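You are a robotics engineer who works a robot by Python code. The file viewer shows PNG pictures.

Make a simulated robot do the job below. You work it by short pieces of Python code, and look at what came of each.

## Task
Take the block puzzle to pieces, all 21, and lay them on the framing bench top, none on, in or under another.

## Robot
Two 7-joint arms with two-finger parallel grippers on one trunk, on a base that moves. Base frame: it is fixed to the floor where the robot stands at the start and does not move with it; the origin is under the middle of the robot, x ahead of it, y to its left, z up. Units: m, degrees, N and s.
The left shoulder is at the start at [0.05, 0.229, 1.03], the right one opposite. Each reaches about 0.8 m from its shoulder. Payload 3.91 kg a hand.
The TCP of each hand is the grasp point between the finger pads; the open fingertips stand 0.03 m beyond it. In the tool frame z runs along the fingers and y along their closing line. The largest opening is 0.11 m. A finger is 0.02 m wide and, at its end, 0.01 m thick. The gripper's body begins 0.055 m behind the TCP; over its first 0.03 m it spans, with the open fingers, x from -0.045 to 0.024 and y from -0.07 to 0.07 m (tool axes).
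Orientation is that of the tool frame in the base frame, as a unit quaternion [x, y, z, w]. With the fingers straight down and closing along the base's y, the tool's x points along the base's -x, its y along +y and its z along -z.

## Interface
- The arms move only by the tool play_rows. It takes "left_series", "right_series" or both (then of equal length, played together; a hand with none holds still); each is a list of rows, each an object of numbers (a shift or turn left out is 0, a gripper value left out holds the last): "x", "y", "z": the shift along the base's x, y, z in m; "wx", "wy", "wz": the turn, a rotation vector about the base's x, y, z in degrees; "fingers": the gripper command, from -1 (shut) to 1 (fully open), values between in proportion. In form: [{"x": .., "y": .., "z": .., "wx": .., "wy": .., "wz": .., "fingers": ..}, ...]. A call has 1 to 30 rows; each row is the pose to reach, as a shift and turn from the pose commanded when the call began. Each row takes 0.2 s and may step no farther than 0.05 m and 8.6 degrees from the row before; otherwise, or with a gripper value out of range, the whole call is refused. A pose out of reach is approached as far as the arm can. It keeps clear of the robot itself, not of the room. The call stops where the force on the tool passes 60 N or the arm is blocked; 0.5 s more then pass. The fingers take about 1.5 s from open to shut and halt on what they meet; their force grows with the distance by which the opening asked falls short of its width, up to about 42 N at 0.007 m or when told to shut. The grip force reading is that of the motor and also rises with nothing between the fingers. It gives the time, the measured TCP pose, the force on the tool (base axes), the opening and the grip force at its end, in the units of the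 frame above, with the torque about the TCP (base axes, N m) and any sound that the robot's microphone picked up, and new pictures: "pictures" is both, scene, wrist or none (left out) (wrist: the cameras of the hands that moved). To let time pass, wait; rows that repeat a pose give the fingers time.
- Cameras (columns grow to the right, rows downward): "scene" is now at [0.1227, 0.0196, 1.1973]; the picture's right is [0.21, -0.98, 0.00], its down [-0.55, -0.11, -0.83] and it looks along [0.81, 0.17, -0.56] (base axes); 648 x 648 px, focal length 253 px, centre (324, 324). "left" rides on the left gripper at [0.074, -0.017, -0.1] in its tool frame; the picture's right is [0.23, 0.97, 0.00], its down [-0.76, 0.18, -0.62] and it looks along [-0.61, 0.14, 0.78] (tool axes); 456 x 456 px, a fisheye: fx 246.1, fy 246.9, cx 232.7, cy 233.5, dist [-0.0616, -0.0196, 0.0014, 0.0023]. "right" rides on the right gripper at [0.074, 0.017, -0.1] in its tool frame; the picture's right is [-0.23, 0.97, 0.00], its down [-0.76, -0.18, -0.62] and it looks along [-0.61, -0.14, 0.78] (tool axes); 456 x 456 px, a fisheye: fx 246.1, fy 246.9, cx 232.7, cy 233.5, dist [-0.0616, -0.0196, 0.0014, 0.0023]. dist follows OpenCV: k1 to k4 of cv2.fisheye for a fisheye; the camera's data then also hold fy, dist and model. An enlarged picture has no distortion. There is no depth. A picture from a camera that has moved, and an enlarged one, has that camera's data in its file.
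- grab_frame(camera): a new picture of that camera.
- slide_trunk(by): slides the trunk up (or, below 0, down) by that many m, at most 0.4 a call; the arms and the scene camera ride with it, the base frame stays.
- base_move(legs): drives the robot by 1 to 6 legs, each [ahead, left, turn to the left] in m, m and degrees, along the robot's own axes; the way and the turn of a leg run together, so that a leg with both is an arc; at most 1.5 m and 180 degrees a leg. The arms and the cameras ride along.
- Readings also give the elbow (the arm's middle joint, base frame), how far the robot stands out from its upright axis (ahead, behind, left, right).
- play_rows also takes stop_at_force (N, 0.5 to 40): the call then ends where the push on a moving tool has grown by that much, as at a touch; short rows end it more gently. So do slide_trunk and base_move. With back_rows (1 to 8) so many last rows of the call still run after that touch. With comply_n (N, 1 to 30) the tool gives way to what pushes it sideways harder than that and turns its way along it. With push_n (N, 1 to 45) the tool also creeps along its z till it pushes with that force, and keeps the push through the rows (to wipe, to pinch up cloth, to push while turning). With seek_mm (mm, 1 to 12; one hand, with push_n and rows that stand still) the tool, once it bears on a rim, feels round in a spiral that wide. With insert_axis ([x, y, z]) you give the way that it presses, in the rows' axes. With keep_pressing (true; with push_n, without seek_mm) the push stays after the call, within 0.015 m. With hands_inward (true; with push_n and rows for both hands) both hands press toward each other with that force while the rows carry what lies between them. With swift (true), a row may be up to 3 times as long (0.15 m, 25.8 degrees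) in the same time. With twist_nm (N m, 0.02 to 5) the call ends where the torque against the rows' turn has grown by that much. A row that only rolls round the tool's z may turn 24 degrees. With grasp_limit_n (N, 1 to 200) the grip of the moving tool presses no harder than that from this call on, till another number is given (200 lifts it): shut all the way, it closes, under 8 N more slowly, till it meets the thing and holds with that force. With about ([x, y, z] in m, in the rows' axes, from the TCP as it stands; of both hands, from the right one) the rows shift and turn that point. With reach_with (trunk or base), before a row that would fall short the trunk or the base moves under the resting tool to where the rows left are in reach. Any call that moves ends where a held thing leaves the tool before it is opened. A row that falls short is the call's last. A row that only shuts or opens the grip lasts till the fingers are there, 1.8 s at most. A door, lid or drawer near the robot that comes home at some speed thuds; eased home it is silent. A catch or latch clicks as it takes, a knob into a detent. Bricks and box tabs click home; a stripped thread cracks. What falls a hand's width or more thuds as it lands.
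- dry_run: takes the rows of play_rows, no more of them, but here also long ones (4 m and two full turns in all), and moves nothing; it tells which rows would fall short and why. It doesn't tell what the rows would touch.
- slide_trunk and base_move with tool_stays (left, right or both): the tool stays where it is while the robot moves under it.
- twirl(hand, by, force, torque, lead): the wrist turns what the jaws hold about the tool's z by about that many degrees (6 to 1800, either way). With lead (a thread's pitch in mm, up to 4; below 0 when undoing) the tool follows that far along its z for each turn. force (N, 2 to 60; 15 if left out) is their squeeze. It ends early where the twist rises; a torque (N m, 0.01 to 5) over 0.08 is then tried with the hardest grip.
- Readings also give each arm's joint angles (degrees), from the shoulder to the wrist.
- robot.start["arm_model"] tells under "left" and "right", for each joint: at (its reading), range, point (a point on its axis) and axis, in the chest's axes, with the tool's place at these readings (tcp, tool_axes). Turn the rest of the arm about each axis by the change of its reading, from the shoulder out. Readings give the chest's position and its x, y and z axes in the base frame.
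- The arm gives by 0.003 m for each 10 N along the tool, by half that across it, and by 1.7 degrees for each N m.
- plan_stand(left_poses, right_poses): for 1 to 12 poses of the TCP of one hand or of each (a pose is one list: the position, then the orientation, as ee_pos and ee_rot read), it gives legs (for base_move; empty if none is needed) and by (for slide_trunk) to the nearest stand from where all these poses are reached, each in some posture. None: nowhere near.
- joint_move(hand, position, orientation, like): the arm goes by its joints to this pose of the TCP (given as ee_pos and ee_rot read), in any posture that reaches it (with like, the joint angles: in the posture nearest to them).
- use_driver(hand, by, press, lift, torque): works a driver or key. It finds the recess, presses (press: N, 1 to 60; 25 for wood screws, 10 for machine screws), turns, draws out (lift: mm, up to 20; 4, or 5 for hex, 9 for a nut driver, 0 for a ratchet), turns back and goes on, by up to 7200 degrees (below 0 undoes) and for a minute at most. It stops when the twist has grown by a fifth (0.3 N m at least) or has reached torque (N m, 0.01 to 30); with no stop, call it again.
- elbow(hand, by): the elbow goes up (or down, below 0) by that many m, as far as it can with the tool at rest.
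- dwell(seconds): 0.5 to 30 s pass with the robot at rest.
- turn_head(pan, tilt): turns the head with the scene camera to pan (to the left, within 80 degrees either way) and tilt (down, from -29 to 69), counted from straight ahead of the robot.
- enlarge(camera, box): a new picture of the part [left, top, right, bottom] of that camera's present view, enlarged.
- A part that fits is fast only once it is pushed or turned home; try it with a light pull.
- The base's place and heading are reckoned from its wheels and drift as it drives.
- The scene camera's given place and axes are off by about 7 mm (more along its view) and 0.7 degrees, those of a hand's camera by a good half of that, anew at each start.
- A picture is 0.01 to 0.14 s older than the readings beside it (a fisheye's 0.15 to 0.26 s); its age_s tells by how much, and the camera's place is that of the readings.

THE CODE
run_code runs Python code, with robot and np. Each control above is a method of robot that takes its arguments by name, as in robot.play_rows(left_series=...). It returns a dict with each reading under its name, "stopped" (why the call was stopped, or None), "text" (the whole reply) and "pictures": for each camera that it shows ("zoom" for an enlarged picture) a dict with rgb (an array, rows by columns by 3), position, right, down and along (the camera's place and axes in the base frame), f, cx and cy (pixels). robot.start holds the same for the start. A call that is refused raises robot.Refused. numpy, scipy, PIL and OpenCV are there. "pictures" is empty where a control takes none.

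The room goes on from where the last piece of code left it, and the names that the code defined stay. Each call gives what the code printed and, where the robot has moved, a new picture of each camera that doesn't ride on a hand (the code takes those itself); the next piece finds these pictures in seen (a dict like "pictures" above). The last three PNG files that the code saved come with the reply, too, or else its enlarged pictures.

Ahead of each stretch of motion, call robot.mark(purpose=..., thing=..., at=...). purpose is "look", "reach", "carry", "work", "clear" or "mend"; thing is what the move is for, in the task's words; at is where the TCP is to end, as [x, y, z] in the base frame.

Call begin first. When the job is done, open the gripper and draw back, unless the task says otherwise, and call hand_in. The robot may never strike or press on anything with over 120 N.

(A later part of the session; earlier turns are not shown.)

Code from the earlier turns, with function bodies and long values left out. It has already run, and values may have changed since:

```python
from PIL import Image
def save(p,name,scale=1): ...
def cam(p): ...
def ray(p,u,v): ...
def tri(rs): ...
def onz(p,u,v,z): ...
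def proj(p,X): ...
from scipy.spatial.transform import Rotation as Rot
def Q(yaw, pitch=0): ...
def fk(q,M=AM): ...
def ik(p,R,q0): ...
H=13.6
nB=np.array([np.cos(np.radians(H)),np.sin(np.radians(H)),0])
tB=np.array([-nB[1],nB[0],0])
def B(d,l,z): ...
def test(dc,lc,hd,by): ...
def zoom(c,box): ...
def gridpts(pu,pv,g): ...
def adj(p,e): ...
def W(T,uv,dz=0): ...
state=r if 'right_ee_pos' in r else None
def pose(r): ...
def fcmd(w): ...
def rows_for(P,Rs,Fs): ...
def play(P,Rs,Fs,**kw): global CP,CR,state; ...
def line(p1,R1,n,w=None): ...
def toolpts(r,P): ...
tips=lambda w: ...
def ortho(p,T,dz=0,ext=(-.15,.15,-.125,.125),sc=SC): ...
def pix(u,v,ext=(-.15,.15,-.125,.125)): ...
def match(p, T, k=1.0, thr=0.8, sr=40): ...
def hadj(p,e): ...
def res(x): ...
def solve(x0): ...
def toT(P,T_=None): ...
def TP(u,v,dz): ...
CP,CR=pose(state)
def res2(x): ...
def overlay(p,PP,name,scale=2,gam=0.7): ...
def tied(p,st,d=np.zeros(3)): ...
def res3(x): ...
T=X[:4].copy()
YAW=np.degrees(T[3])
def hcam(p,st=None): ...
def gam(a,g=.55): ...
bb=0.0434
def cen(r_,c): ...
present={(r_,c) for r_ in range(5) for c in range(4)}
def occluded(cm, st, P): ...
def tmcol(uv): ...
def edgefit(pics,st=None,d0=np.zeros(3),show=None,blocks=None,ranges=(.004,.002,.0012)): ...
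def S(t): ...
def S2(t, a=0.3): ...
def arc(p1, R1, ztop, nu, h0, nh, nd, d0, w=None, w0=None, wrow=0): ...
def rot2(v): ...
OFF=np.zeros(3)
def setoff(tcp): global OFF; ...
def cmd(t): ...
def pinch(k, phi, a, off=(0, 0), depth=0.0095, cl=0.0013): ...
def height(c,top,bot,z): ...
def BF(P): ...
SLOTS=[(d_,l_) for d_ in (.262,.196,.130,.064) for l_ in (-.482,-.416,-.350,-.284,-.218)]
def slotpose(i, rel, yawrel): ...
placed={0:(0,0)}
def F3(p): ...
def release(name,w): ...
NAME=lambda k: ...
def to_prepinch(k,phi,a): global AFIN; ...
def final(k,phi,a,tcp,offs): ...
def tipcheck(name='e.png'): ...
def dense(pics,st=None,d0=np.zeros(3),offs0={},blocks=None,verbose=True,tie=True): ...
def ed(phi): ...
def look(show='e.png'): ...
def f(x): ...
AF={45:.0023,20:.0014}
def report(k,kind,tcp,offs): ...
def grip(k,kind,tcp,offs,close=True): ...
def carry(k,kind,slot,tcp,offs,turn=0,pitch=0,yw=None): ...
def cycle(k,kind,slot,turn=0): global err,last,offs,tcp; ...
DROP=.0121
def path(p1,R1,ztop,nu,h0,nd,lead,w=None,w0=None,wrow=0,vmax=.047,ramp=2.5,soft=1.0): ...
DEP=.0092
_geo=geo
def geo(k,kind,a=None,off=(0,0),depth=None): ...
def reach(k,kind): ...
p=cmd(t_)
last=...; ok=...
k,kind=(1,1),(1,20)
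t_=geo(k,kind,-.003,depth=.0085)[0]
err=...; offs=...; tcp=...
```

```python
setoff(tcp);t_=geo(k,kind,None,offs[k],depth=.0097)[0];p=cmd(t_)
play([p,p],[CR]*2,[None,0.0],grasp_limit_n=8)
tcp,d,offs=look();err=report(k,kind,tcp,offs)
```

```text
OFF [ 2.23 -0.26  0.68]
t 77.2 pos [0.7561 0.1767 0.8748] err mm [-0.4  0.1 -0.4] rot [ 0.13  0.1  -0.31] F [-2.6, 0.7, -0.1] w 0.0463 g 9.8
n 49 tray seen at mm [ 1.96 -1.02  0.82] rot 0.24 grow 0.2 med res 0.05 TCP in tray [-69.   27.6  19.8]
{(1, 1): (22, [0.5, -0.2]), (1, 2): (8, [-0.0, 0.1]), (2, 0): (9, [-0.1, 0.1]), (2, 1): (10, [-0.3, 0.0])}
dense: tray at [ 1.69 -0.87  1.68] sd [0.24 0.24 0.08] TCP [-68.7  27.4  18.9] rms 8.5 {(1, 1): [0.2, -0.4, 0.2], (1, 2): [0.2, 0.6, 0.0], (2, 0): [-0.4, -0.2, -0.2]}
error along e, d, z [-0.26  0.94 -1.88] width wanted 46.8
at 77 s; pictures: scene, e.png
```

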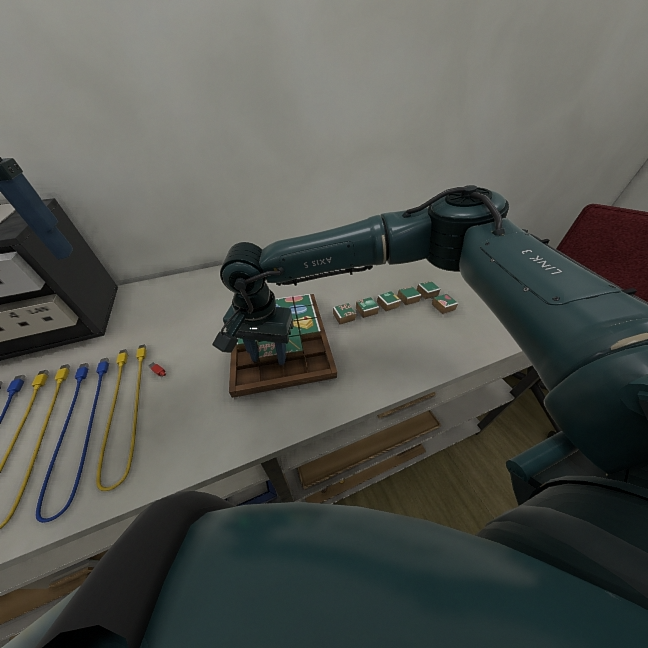

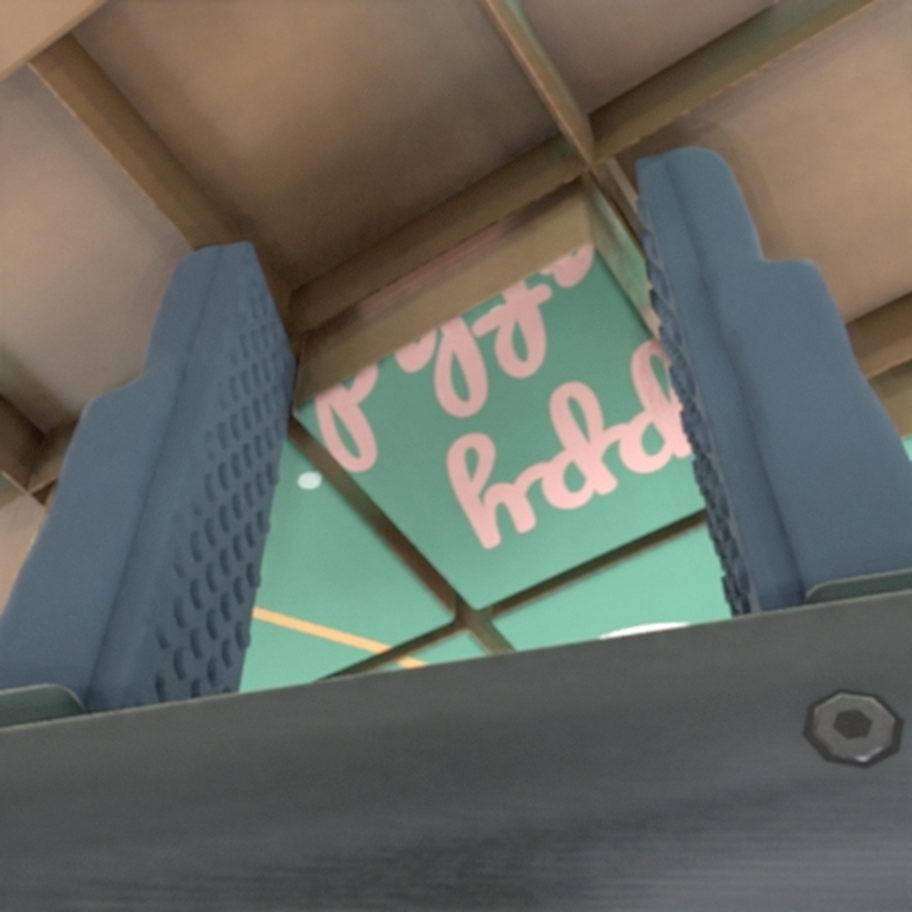

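```python
zpick=CP[2];rel=np.r_[tcp[:2]-cen(*k)-offs[k],0]
p1=B(*SLOTS[6],zpick-DROP)+nB*rel[0]+tB*rel[1]
robot.mark(purpose='carry',thing=NAME(k),at=F3(p1))
bk=rot2(-.0003*geo(k,kind)[3])
r=play([CP+bk+[0,0,z] for z in (.002,.007,.013,.018,.019)],[CR]*5,[None]*5)
Image.fromarray(gam(zoom('right',[150,150,320,320])['rgb'],.7)).resize((912,912),Image.LANCZOS).save('e.png')
Zs=zoom('scene',[230,295,338,403]);Image.fromarray(gam(Zs['rgb'],.7)).resize((972,972),Image.LANCZOS).save('zs.png')
```

```text
t 78.5 pos [0.7564 0.1755 0.8931] err mm [ 0.2 -1.2 -1.1] rot [-0.13 -0.1  -0.08] F [-0.1, 0.1, -0.3] w 0.0463 g 8.8
at 79 s; pictures: scene, e.png, zs.png
```

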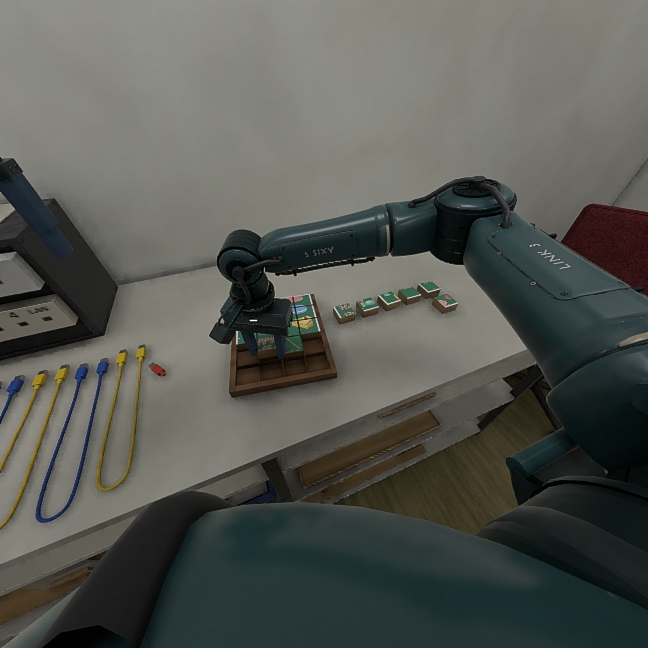

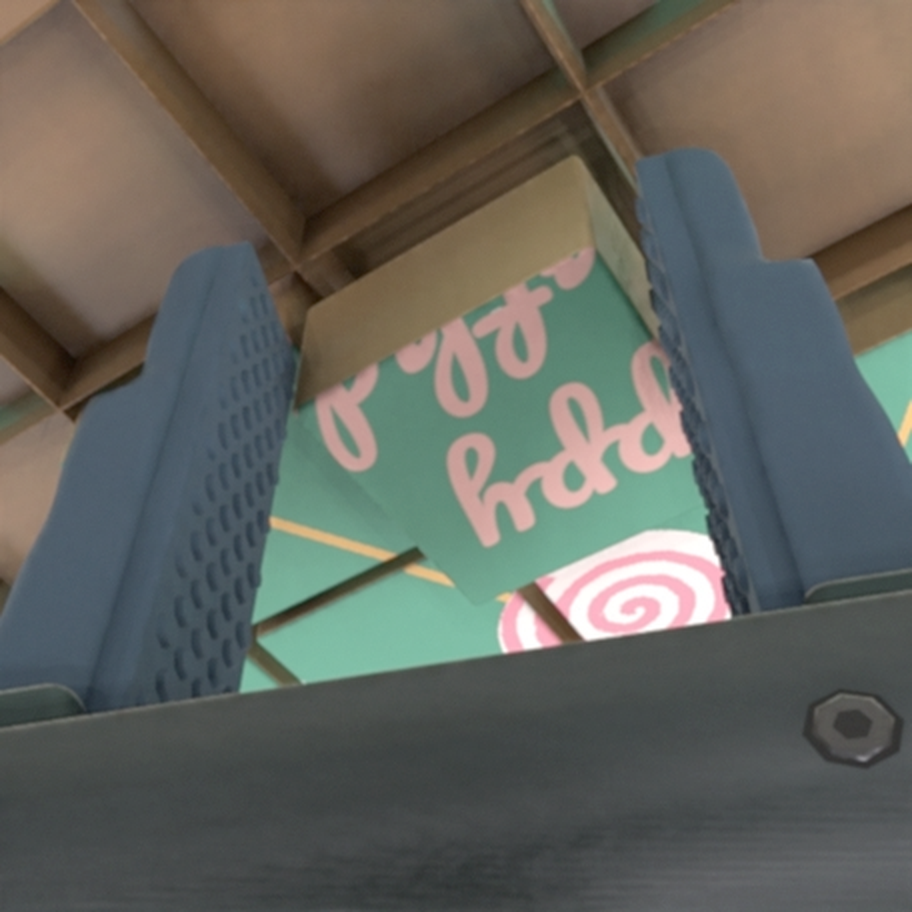

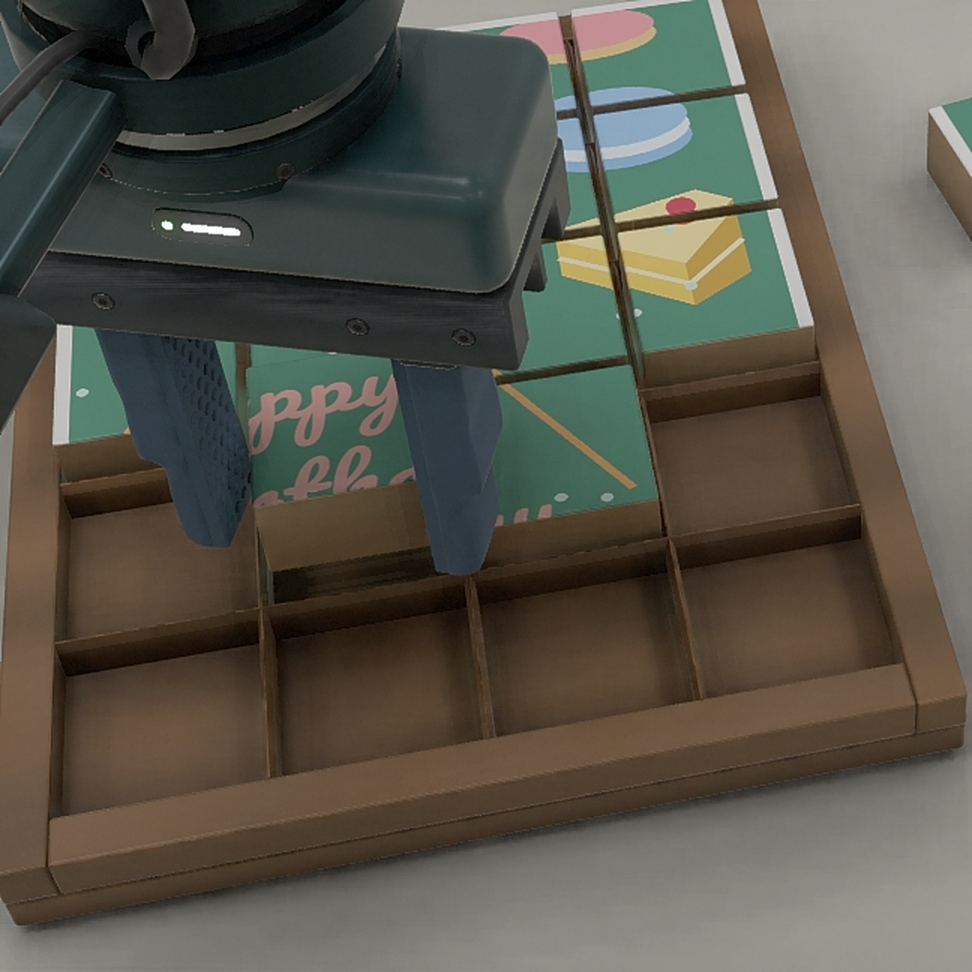

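```python
r=play(*path(p1,Q(H-20),zpick+.042,3,1.2,5,2))
present.discard(k);placed[6]=k;last=k
OFF=np.array([.0018,.0002,.0015])
def grip(k,kind,tcp,offs,close=True):
    global OFF
    prior=OFF.copy();meas=toT(CP)[0]-tcp;print('OFF seen',np.round(meas*1000,1))
    OFF=np.r_[(prior[:2]+meas[:2])/2,prior[2]]
    t_,wid,yw,e,d=geo(k,kind,None,offs.get(k,(0,0)));p=cmd(t_);R_=Q(YAW+yw)
    if isinstance(kind,str):
        dv=(toT(p)[0]-toT(CP)[0])@d*d
        if np.linalg.norm(dv)<.0006: play([CP],[CR],[0.0],grasp_limit_n=12)
        else: p=CP+rot2(dv);play([p,p],[CR]*2,[None,0.0],grasp_limit_n=12)
    else:
        P=[CP+(p-CP)*a for a in(.6,.93,1)]
        if close: play(P+[p],[R_]*4,[None]*3+[0.0],grasp_limit_n=8)
        else: play(P,[R_]*3,[None]*3)
    tcp,d_,offs=look();meas=toT(CP)[0]-tcp;print('OFF at grip',np.round(meas*1000,1))
    OFF=.65*prior+.35*meas
    return tcp,offs,report(k,kind,tcp,offs)
def cycle(k,kind,slot,turn=0):
    global last,tcp,offs,err
    release(NAME(last),state['right_width']+.008)
    tcp,d,offs=reach(k,kind)
    t_=geo(k,kind,-.003,depth=.009)[0]
    if state['stopped'] or np.abs(tcp-t_)[:2].max()>.0025 or np.linalg.norm(state['right_wrist_force'])>3: print('CHECK reach');return False
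    tcp,offs,err=grip(k,kind,tcp,offs)
    wid=geo(k,kind)[1]
    if abs(state['right_width']-(wid-.0002))>.001 or (not isinstance(kind,str) and err[0]<-1.2) or state['right_gripper_force']<4: print('CHECK grip');return False
    r=carry(k,kind,slot,tcp,offs,turn);last=k
    return not r['stopped']
if not r['stopped'] and state['right_width']>.044: print(cycle((1,2),'v',7))
```

```text
t 82.1 pos [ 0.847  -0.2189  0.8627] err mm [ 1.3  0.3 -0.4] rot [ 0.24  0.1  -0.37] F [-0.6, -0.3, 0.1] w 0.0463 g 8.8
t 82.7 pos [ 0.8469 -0.219   0.8627] err mm [ 1.2  0.2 -0.4] rot [ 0.24  0.1  -0.25] F [-0.1, 0.3, -0.2] w 0.0545 g 0.1
t 85.9 pos [0.7814 0.1277 0.8742] err mm [ 0.5 -0.5 -2.3] rot [ 0.   0.  -0.2] F [-0.4, 0.7, -0.9] w 0.0535 g 0.0
wanted [-47.4 -23.7  20.8]
n 110 tray seen at mm [ 1.72 -0.29 -2.23] rot 0.06 grow 0.12 med res 0.07 TCP in tray [-46.8 -23.7  22.2]
{(1, 2): (52, [0.6, -0.1]), (2, 0): (20, [-0.1, -0.2]), (2, 1): (8, [-0.2, 0.1]), (2, 2): (22, [0.3, 0.3]), (2, 3): (8, [-0.5, -0.1])}
dense: tray at [ 1.97 -0.19 -2.43] sd [0.23 0.2  0.14] TCP [-47.1 -23.8  22.4] rms 8.2 {(1, 2): [0.3, -0.4, -0.1], (2, 0): [0.1, -0.1, -0.1], (2, 2): [-0.2, 0.2, -0.0], (2, 3): [-0.2, 0.2, 0.1]}
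OFF seen [ 1.5  0.3 -0.1]
t 87.1 pos [0.7807 0.1271 0.8739] err mm [-0.2 -1.1 -2.6] rot [ 0.   0.  -0.2] F [-1.3, -0.9, -0.2] w 0.0438 g 8.3
n 71 tray seen at mm [ 1.28 -0.79 -0.51] rot 0.23 grow 0.06 med res 0.08 TCP in tray [-47.1 -23.8  20.2]
{(1, 2): (22, [0.4, -0.1]), (2, 0): (19, [-0.0, -0.1]), (2, 1): (10, [-0.3, 0.2]), (2, 2): (16, [-0.0, 0.2])}
dense: tray at [ 1.07 -0.75 -0.28] sd [0.24 0.2  0.16] TCP [-46.9 -23.8  20. ] rms 9.2 {(1, 2): [0.4, -0.3, -0.2], (2, 0): [0.2, -0.2, -0.1], (2, 2): [-0.3, 0.2, -0.1], (2, 3): [-0.3, 0.3, 0.1]}
OFF at grip [1.3 0.3 2.3]
error along e, d, z [ 0.1   0.16 -0.82] width wanted 43.4
t 90.6 pos [ 0.8514 -0.1535  0.8642] err mm [-0.7  0.3 -0.2] rot [ 0.24 -0.09 -0.39] F [-0.5, -0.3, -1.1] w 0.0432 g 8.1
True
at 91 s; pictures: scene, e.png, p.png
```

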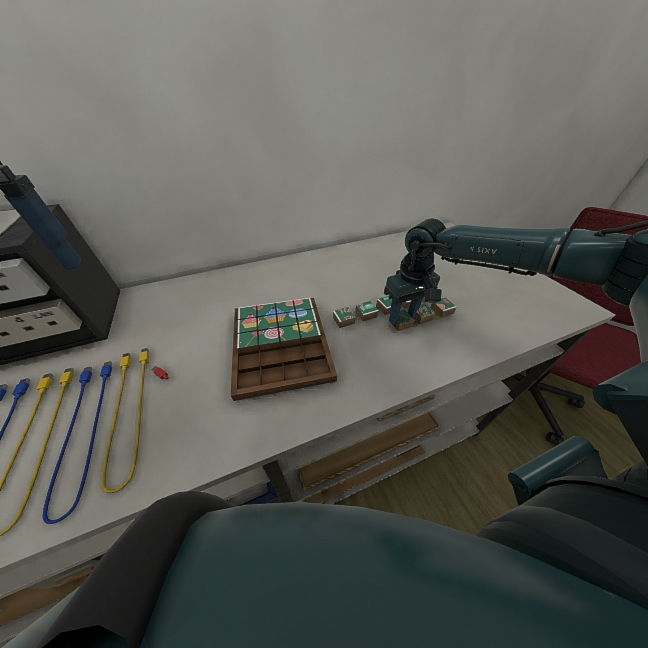

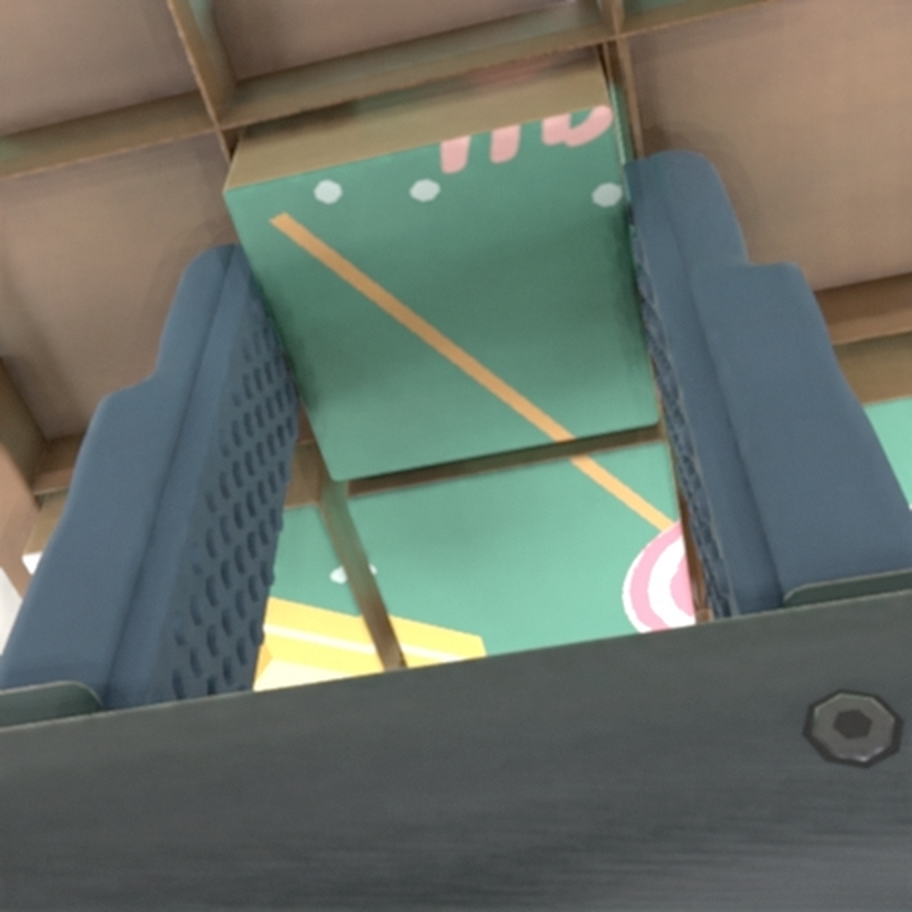

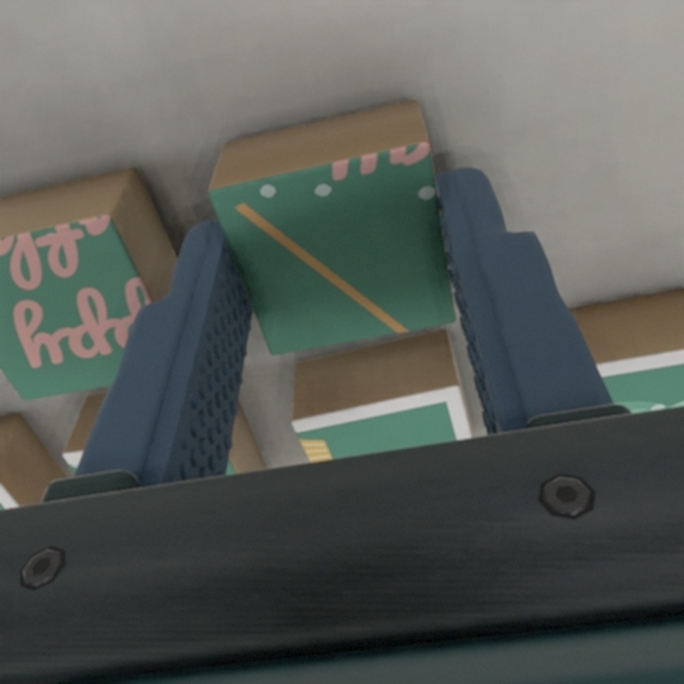

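```python
def geo(k,kind,a=None,off=(0,0),depth=None):
    depth=DEP if depth is None else depth
    if kind==('b',45):   # back right corner, taken from behind
        a=AF[45] if a is None else a;e=np.array([-1,1,0])/2**.5
        return np.r_[cen(*k)+off+e[:2]*(a-.010),.03-depth],bb*2**.5,-45.,e,np.array([1,1,0])/2**.5
    return _geo(k,kind,a,off,depth)
for k_,kd in (((4,3),('b',45)),((3,3),'u'),((4,2),'u'),((4,1),'u'),((3,1),(-1,45)),((3,2),(-1,45)),((2,2),(-1,45)),((3,0),'v'),((4,0),'v')):
    g_=geo(k_,kd,-.003)
    print(k_,kd,robot.dry_run(right_series=rows_for([cmd(g_[0])+[0,0,.04],cmd(g_[0])],[Q(YAW+g_[2])]*2,[None]*2))['text'][:200])
for i,yw in ((10,H-135),(9,H-90),(15,H-90),(17,H-90),(18,H),(19,H)):
    print(i,robot.dry_run(right_series=rows_for([B(*SLOTS[i],.864)],[Q(yw)],[None]))['text'][:200])
print(cycle((2,3),(-1,45),8,turn=-90))
```

```text
(4, 3) ('b', 45) every row is in reach
(3, 3) u every row is in reach
(4, 2) u every row is in reach
(4, 1) u every row is in reach
(3, 1) (-1, 45) every row is in reach
(3, 2) (-1, 45) every row is in reach
(2, 2) (-1, 45) every row is in reach
(3, 0) v every row is in reach
(4, 0) v right hand would fall short: row 2 (row 2: the arm is stretched; short by 0.031 m and 0.0 degrees; the last pose is in reach with the trunk moved by -0.05 m; with reach_with the robot looks for a plac
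10 every row is in reach
9 every row is in reach
15 every row is in reach
17 every row is in reach
18 every row is in reach
19 every row is in reach
t 91.1 pos [ 0.8515 -0.1534  0.8642] err mm [-0.6  0.4 -0.2] rot [ 0.24 -0.09 -0.39] F [0.4, -1.0, 0.3] w 0.0515 g 0.1
t 93.7 pos [0.8216 0.0746 0.8759] err mm [-1.1  0.3 -1.6] rot [-0.05  0.1   0.06] F [-0.3, -0.6, -0.1] w 0.0645 g 0.0
wanted [ -9.2 -80.3  21.5]
n 66 tray seen at mm [ 0.54 -0.7  -2.05] rot 0.3 grow 0.03 med res 0.08 TCP in tray [ -9.1 -79.   23.7]
{(2, 2): (14, [0.1, -0.1]), (2, 3): (43, [-0.1, 0.1]), (3, 3): (9, [-0.0, -0.0])}
dense: tray at [ 0.85  0.22 -2.86] sd [0.26 0.24 0.17] TCP [ -9.4 -79.9  24.6] rms 8.6 {(2, 2): [-0.1, 0.0, 0.0], (2, 3): [-0.0, -0.0, -0.0], (3, 3): [0.1, 0.0, 0.2]}
OFF seen [ 1.9 -0.1 -1.3]
t 94.9 pos [0.8259 0.0771 0.8766] err mm [-0.4 -1.  -0.2] rot [-0.05  0.1   0.06] F [-0.5, 0.8, 0.5] w 0.0615 g 4.2
n 62 tray seen at mm [ 1.55 -0.5   0.87] rot 0.3 grow 0.09 med res 0.07 TCP in tray [ -5.7 -77.   21.5]
{(2, 2): (12, [0.1, 0.1]), (2, 3): (39, [-0.1, 0.2]), (3, 3): (10, [-0.0, -0.0])}
dense: tray at [1.64 0.31 0.38] sd [0.25 0.24 0.17] TCP [ -5.8 -77.8  22. ] rms 8.8 {(2, 2): [-0.1, 0.0, -0.0], (2, 3): [0.0, -0.0, 0.2], (3, 3): [0.0, 0.0, 0.1]}
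OFF at grip [2.1 1.3 0.6]
error along e, d, z [-1.12  0.65  1.22] width wanted 61.4
t 98.9 pos [ 0.8299 -0.0865  0.8638] err mm [ 1.2 -0.7 -0.9] rot [-0.06 -0.22 -0.18] F [1.1, 0.6, 0.6] w 0.0615 g 5.1
True
at 99 s; pictures: scene, e.png, p.png
```

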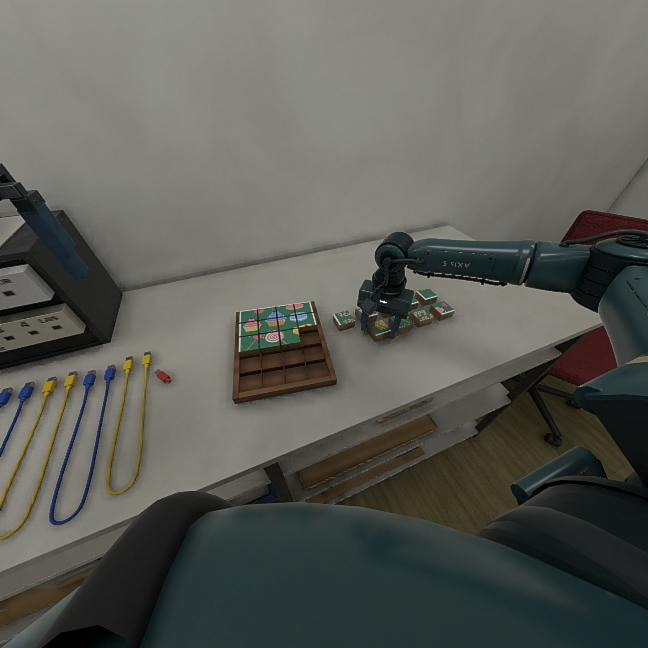

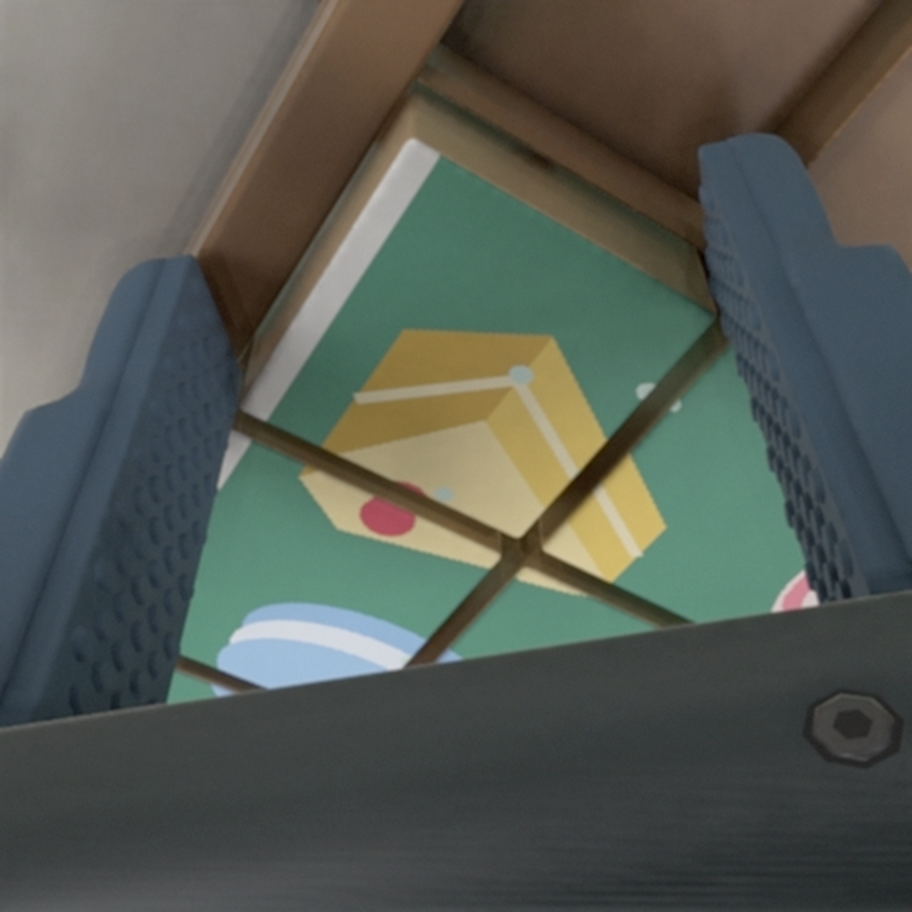

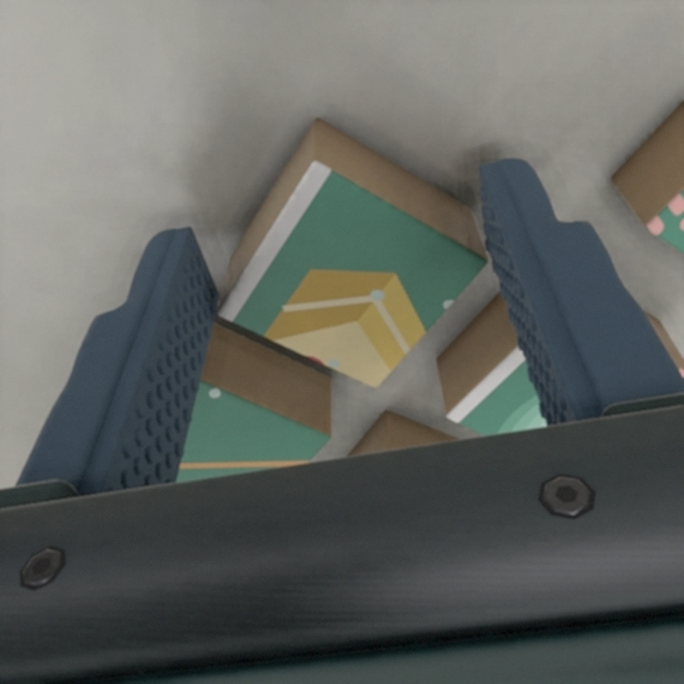

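```python
AF[45]=.0026
ok=cycle((4,3),('b',45),10,turn=-90);print(ok)
if ok:
    Image.open('e.png').save('e0.png')
    print(cycle((3,3),'u',9))
```

```text
t 99.5 pos [ 0.8296 -0.0874  0.8646] err mm [ 0.9 -1.6 -0.1] rot [-0.06 -0.22 -0.18] F [0.2, -1.1, -0.6] w 0.0697 g 0.1
t 102.2 pos [0.9363 0.0816 0.8761] err mm [ 0.6 -0.7 -1. ] rot [ 0.15  0.07 -0.34] F [-0.4, 0.1, -0.4] w 0.0647 g 0.1
wanted [104.  -80.3  21.5]
n 88 tray seen at mm [ 1.38 -0.41  0.66] rot -0.16 grow 0.39 med res 0.08 TCP in tray [104.9 -80.   21.2]
{(3, 3): (21, [0.4, 0.1]), (4, 2): (20, [-0.1, -0.1]), (4, 3): (47, [-0.2, 0.0])}
dense: tray at [ 1.29 -0.92  0.13] sd [0.23 0.24 0.15] TCP [105.  -79.5  21.8] rms 7.5 {(3, 3): [-0.1, 0.1, -0.1], (4, 2): [0.1, -0.1, -0.1], (4, 3): [-0.1, 0.0, -0.1]}
OFF seen [ 0.8 -0.1  1.1]
t 103.7 pos [0.932  0.0848 0.8751] err mm [ 1.1 -0.8 -1.3] rot [ 0.15  0.07 -0.34] F [0.8, -1.0, -0.3] w 0.0614 g 10.5
n 100 tray seen at mm [ 2.56 -0.33  0.54] rot -0.07 grow 0.01 med res 0.03 TCP in tray [ 99.7 -76.7  20.4]
{(3, 3): (24, [-0.0, 0.5]), (4, 2): (23, [0.0, 0.0]), (4, 3): (49, [-0.1, -0.3])}
dense: tray at [ 2.07 -0.42  0.1 ] sd [0.2  0.22 0.11] TCP [100.2 -76.6  20.8] rms 8.9 {(3, 3): [-0.4, 0.4, 0.1], (4, 1): [0.3, 0.0, 0.2], (4, 2): [0.2, 0.0, -0.1], (4, 3): [-0.2, -0.4, 0.2]}
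OFF at grip [1.1 0.5 1.4]
error along e, d, z [-0.06  0.35  0.  ] width wanted 61.4
t 107.8 pos [ 0.8149 -0.3059  0.8641] err mm [-0.5 -1.6 -0.2] rot [0.   0.   0.22] F [-0.1, -0.2, -0.1] w 0.0614 g 9.8
True
t 108.3 pos [ 0.8149 -0.3059  0.864 ] err mm [-0.5 -1.6 -0.3] rot [ 0.    0.   -0.19] F [0.5, 0.8, 0.1] w 0.0692 g 0.0
t 111.8 pos [0.8774 0.0884 0.8757] err mm [-1.   0.8 -0.7] rot [0.07 0.25 0.02] F [-0.4, 1.1, 1.2] w 0.0533 g 0.0
wanted [ 47.4 -71.1  20.8]
n 103 tray seen at mm [0.59 1.78 0.09] rot -0.13 grow 0.2 med res 0.07 TCP in tray [ 47.4 -71.5  21.4]
{(2, 2): (14, [0.0, -0.2]), (3, 2): (17, [0.2, -0.1]), (3, 3): (55, [-0.1, 0.3]), (4, 2): (17, [-0.1, 0.1])}
dense: tray at [-0.1   1.63  0.07] sd [0.2  0.21 0.13] TCP [ 48.1 -71.3  21.4] rms 10.5 {(2, 2): [0.0, -0.1, -0.1], (3, 2): [0.1, -0.3, 0.2], (3, 3): [-0.4, 0.4, -0.1], (4, 2): [0.2, 0.0, -0.2]}
OFF seen [0.8 0.8 0.7]
t 112.9 pos [0.8775 0.0882 0.8756] err mm [-0.2  0.6 -0.8] rot [ 0.07  0.25 -0.14] F [0.3, -0.5, -0.1] w 0.0433 g 9.3
n 84 tray seen at mm [0.98 1.72 0.55] rot 0.03 grow 0.23 med res 0.08 TCP in tray [ 47.1 -71.6  20.8]
{(2, 2): (14, [-0.0, -0.1]), (3, 2): (17, [0.2, -0.1]), (3, 3): (33, [0.0, 0.2]), (4, 2): (20, [-0.2, 0.0])}
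dense: tray at [0.25 1.64 0.68] sd [0.2  0.21 0.13] TCP [ 47.8 -71.6  20.7] rms 11.6 {(2, 2): [0.1, -0.1, -0.1], (3, 2): [0.1, -0.3, 0.1], (3, 3): [-0.4, 0.4, -0.3], (4, 2): [0.2, 0.0, -0.2]}
OFF at grip [0.4 1.  1.4]
error along e, d, z [ 0.87  0.87 -0.08] width wanted 43.4
t 115.4 pos [ 0.8219 -0.0272  0.8637] err mm [-0.2 -0.9 -0.6] rot [-0.16 -0.02  0.05] F [0.6, 1.2, -0.5] w 0.0433 g 9.1
True
at 115 s; pictures: scene, e0.png, e.png, p.png
```

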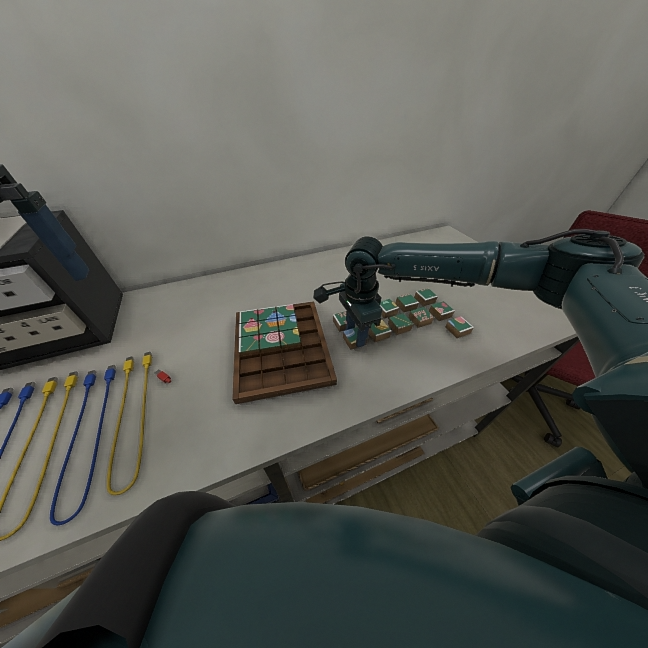

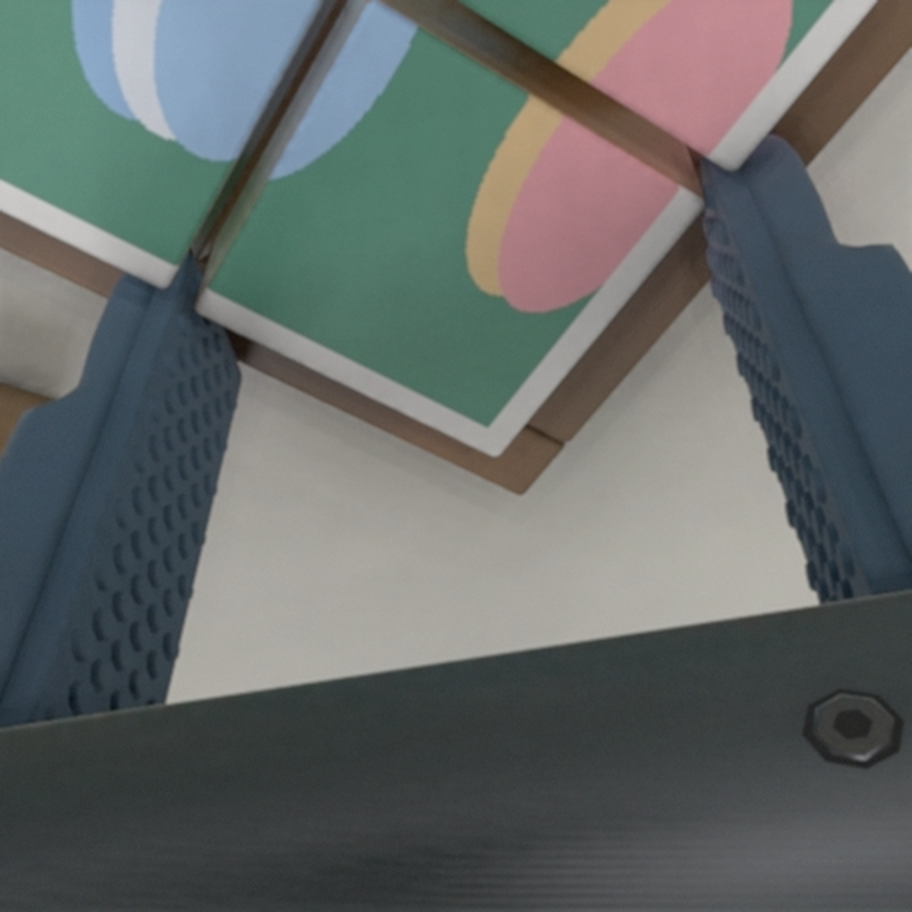

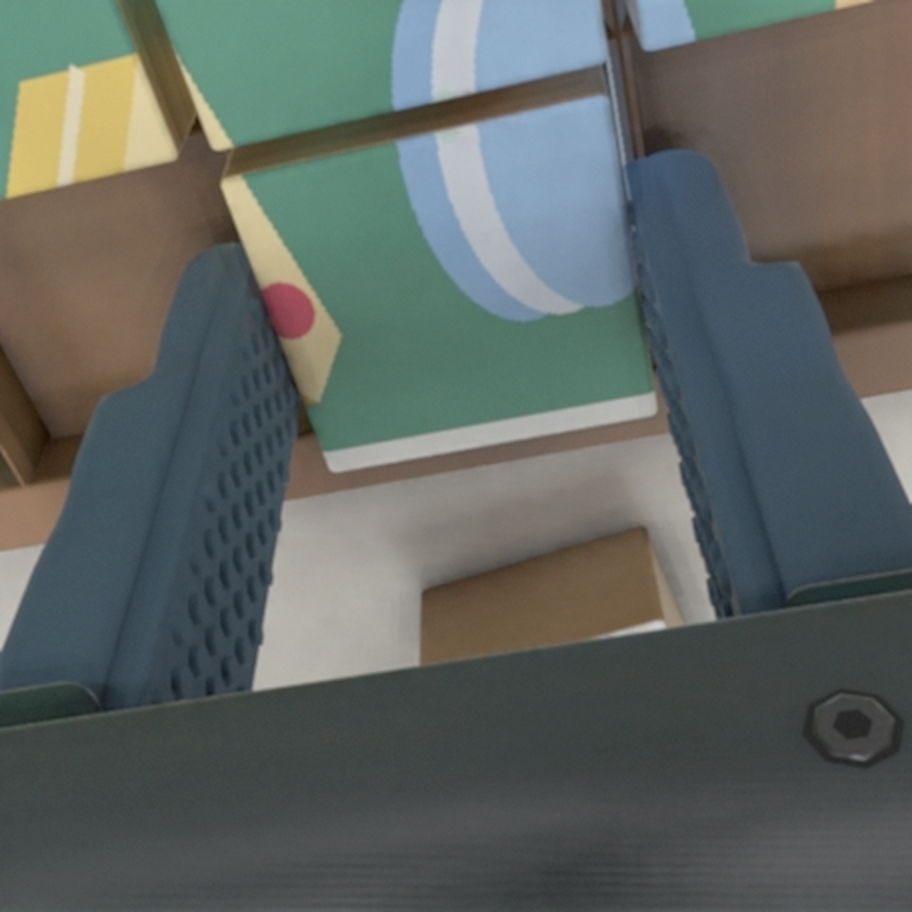

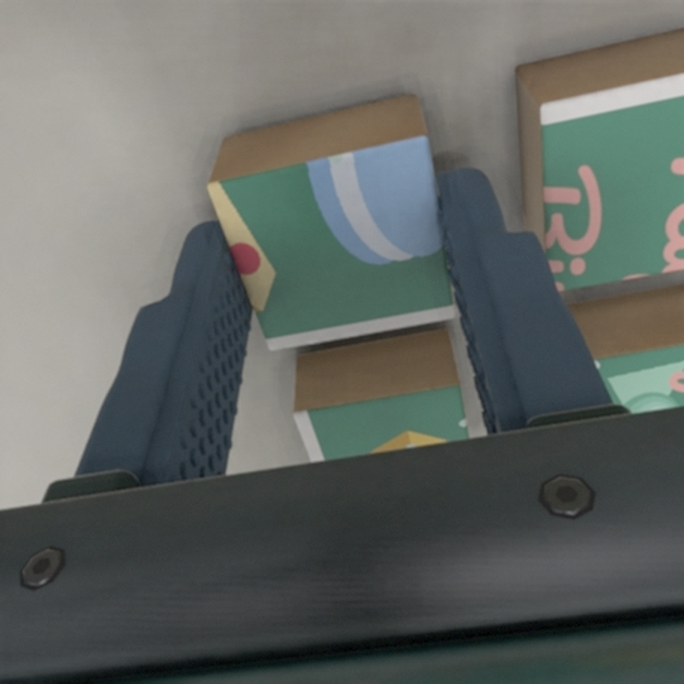

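```python
def reach(k,kind):
    pin=not isinstance(kind,str)
    t_,wid,yw,e,d=geo(k,kind,-.003,depth=.0085 if pin else DEP)
    robot.mark(purpose='reach',thing=NAME(k),at=F3(cmd(geo(k,kind)[0])))
    A=path(cmd(t_),Q(YAW+yw),T[2]+.03+.015,3,1.3,4,1,w=wid+(.0028 if pin else .010),w0=None,wrow=3,soft=1.9)
    t=robot.dry_run(right_series=rows_for(*A))['text']
    if 'every row is in reach' not in t: print(t);raise RuntimeError('reach')
    play(*A,grasp_limit_n=200)
    print('wanted',np.round(t_*1000,1))
    return look()
print(state['chest position'])
for a in (((2,0),(1,45),11,0),((2,2),(-1,45),12,-90),((2,1),'v',13,0)):
    ok=cycle(*a);print(a,ok)
    if not ok:break
print(state['chest position'])
```

```text
[0.2947, 0.1189, 1.1565]
t 116.0 pos [ 0.8216 -0.0272  0.8636] err mm [-0.5 -0.9 -0.7] rot [-0.16 -0.02  0.05] F [0.5, -0.4, -0.9] w 0.0514 g 0.2
t 119.1 pos [0.812  0.2349 0.876 ] err mm [ 0.7 -0.1 -1.1] rot [0.   0.   0.02] F [0.1, 0.0, 0.1] w 0.0644 g 0.1
wanted [-9.2 80.3 21.5]
n 82 tray seen at mm [ 1.61  0.55 -0.21] rot 0.31 grow -0.03 med res 0.09 TCP in tray [-9.  80.3 22. ]
{(2, 0): (52, [0.1, 0.0]), (2, 1): (12, [0.0, -0.1]), (3, 0): (18, [-0.1, 0.1])}
dense: tray at [ 0.96  0.39 -0.06] sd [0.24 0.24 0.12] TCP [-8.3 80.5 21.9] rms 5.7 {(2, 0): [0.2, -0.2, 0.1], (2, 1): [-0.1, 0.0, 0.0], (3, 0): [-0.1, 0.2, 0.1]}
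OFF seen [0.3 0.5 1. ]
t 120.2 pos [0.8158 0.2307 0.8767] err mm [ 0.5 -0.3  0.3] rot [0.04 0.11 0.02] F [0.3, 0.7, 0.1] w 0.0615 g 4.7
n 83 tray seen at mm [1.12 0.18 1.16] rot 0.23 grow -0.02 med res 0.07 TCP in tray [-5.  76.2 21.3]
{(2, 0): (46, [-0.1, 0.1]), (2, 1): (13, [0.0, -0.0]), (3, 0): (18, [0.8, -0.2]), (3, 1): (6, [-0.3, 0.1])}
dense: tray at [ 1.   -0.36  0.96] sd [0.24 0.25 0.12] TCP [-4.8 76.8 21.5] rms 6.1 {(2, 0): [-0.4, -0.0, 0.3], (2, 1): [0.0, 0.0, -0.3], (3, 0): [0.4, -0.0, -0.2]}
OFF at grip [ 0.5 -0.   0.6]
error along e, d, z [0.23 0.9  0.74] width wanted 61.4
t 124.3 pos [ 0.7977 -0.2292  0.8643] err mm [-0.1 -0.1  0. ] rot [ 0.05 -0.25 -0.18] F [-0.2, -0.9, -0.3] w 0.0615 g 5.3
((2, 0), (1, 45), 11, 0) True
t 124.8 pos [ 0.7977 -0.2293  0.8641] err mm [-0.1 -0.2 -0.2] rot [ 0.05 -0.25 -0.18] F [-0.2, -0.8, 0.6] w 0.0698 g 0.1
t 128.4 pos [0.8185 0.1219 0.8751] err mm [-0.2  0.1 -1.7] rot [ 0.1   0.05 -0.45] F [0.4, -0.7, 0.0] w 0.0645 g 0.1
wanted [ -9.2 -32.9  21.5]
n 57 tray seen at mm [-0.32 -0.47 -2.63] rot -0.03 grow 0.18 med res 0.08 TCP in tray [ -8.2 -31.8  23.5]
{(2, 1): (6, [0.6, -0.0]), (2, 2): (38, [-0.1, 0.1]), (3, 2): (12, [-0.2, 0.0])}
dense: tray at [-0.01  0.01 -3.1 ] sd [0.25 0.24 0.13] TCP [ -8.5 -32.3  24. ] rms 7.2 {(2, 1): [0.5, -0.3, -0.0], (2, 2): [-0.3, 0.2, -0.2], (3, 2): [-0.2, 0.1, -0.2]}
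OFF seen [ 0.2 -0.1 -1.4]
t 130.0 pos [0.8224 0.1251 0.876 ] err mm [ 0.6 -0.8 -0.1] rot [0.16 0.2  0.06] F [0.7, -0.7, 0.5] w 0.0615 g 9.1
n 54 tray seen at mm [ 1.47 -0.01  1.07] rot 0.28 grow 0.23 med res 0.03 TCP in tray [ -5.9 -29.4  20.7]
{(2, 1): (6, [0.6, -0.0]), (2, 2): (32, [-0.1, 0.1]), (3, 2): (14, [-0.2, -0.0])}
dense: tray at [1.7  0.51 0.66] sd [0.24 0.24 0.13] TCP [ -6.1 -29.9  21.1] rms 7.9 {(2, 1): [0.4, -0.2, 0.0], (2, 2): [-0.2, 0.1, -0.0], (3, 2): [-0.2, 0.1, -0.1]}
OFF at grip [1.1 1.4 0.8]
error along e, d, z [-1.22  0.3   0.35] width wanted 61.4
CHECK grip
((2, 2), (-1, 45), 12, -90) False
[0.2943, 0.1191, 1.151]
at 130 s; pictures: scene, p.png, e.png
```

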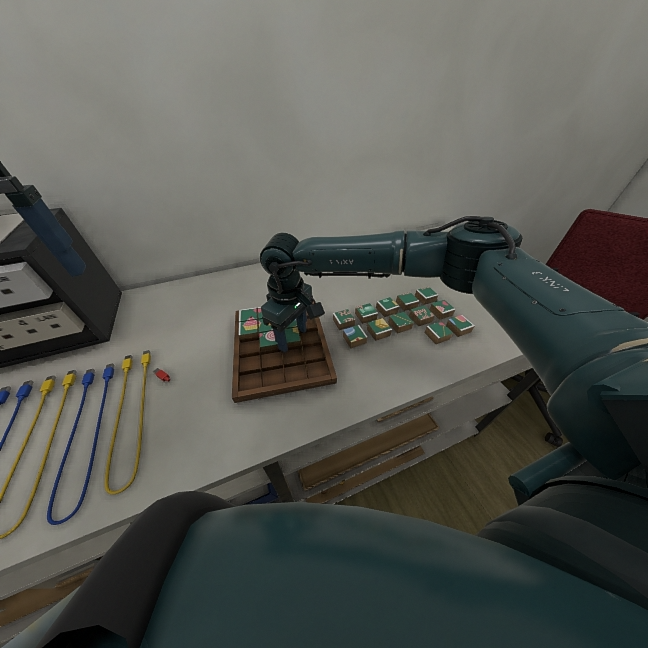

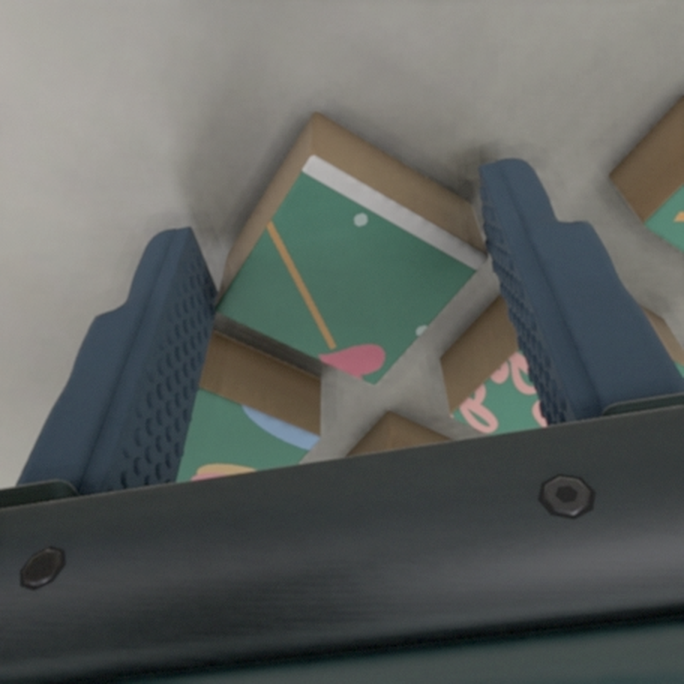

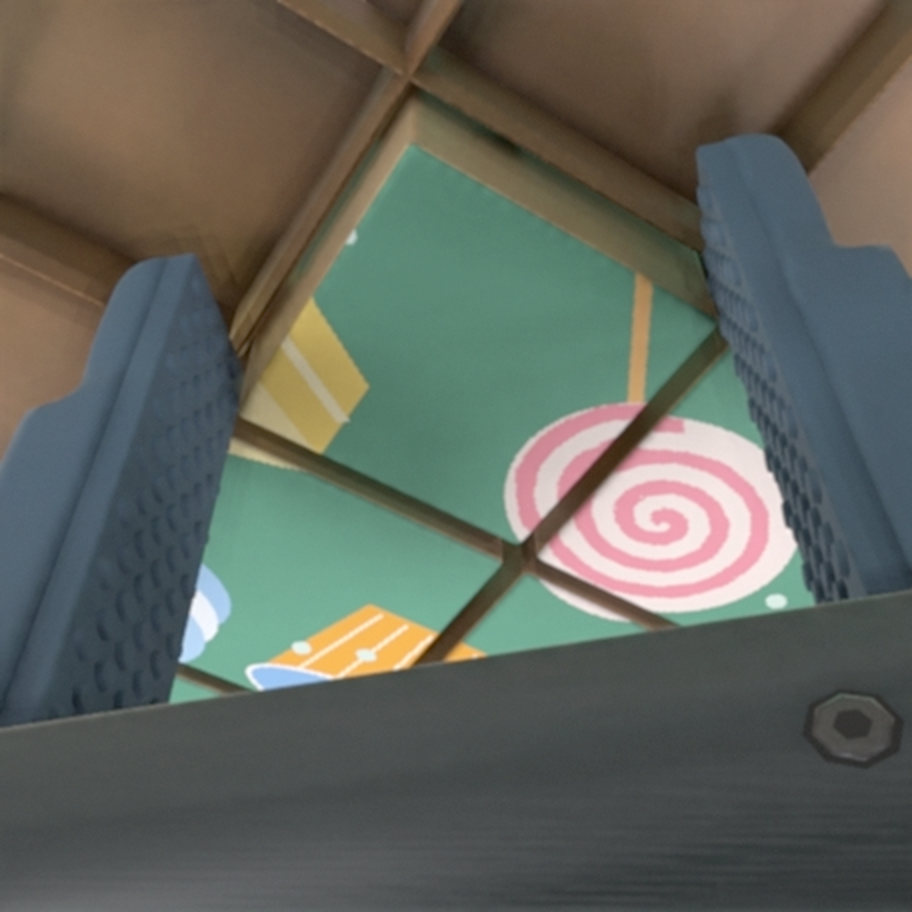

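```python
k,kind=(2,2),(-1,45)
r=carry(k,kind,12,tcp,offs,-90);last=k
if not r['stopped'] and state['right_width']>.06: print(cycle((2,1),'v',13))
print(state['chest position'])
```

```text
t 134.1 pos [ 0.7789 -0.1662  0.8635] err mm [-1.5 -1.  -0.5] rot [-0.03 -0.11  0.08] F [-0.1, -0.5, -0.6] w 0.0615 g 8.1
t 134.6 pos [ 0.7791 -0.1662  0.8634] err mm [-1.3 -1.  -0.6] rot [-0.03 -0.11  0.08] F [0.0, 1.2, 0.2] w 0.0693 g 0.0
t 137.8 pos [0.8239 0.1777 0.8752] err mm [-0.2 -1.5 -0.8] rot [ 0.34  0.24 -0.08] F [0.1, -0.1, -0.2] w 0.0533 g 0.1
wanted [ 0.  23.7 20.8]
n 81 tray seen at mm [ 1.   -0.49 -0.52] rot 0.07 grow 0.19 med res 0.1 TCP in tray [-0.3 23.5 21.5]
{(2, 1): (45, [0.3, 0.1]), (3, 1): (23, [0.1, 0.3]), (3, 2): (8, [-0.6, -0.1])}
dense: tray at [ 1.08 -0.56 -0.78] sd [0.25 0.2  0.18] TCP [-0.4 23.6 21.8] rms 12.2 {(2, 1): [0.4, -0.3, -0.5], (3, 0): [0.1, -0.1, 0.2], (3, 1): [-0.3, 0.2, 0.1], (3, 2): [-0.2, 0.2, 0.0]}
OFF seen [1.4 0.9 0. ]
t 139.0 pos [0.8232 0.1773 0.8748] err mm [-0.9 -1.9 -1.2] rot [ 0.34  0.13 -0.08] F [-0.4, -0.4, -0.3] w 0.0435 g 9.1
n 58 tray seen at mm [ 1.08 -1.03  0.51] rot 0.09 grow 0.29 med res 0.05 TCP in tray [-1.1 23.7 20.1]
{(2, 1): (31, [0.0, 0.0]), (3, 0): (8, [-0.0, -0.4]), (3, 1): (15, [-0.0, 0.4])}
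dense: tray at [ 1.08 -1.11  0.22] sd [0.28 0.2  0.21] TCP [-1.1 23.8 20.4] rms 17.0 {(2, 1): [0.2, -0.2, -0.9], (3, 0): [0.1, -0.0, -0.1], (3, 1): [-0.2, 0.1, -0.0], (3, 2): [-0.1, 0.0, 0.0]}
OFF at grip [2.1 0.7 1.4]
error along e, d, z [-1.36  0.22 -0.42] width wanted 43.4
t 142.3 pos [ 0.7715 -0.105   0.8629] err mm [ 0.4  0.4 -1. ] rot [ 0.07  0.35 -0.05] F [0.1, -0.5, 0.0] w 0.0435 g 8.8
True
[0.2944, 0.1204, 1.1462]
at 142 s; pictures: scene, e.png, p.png
```

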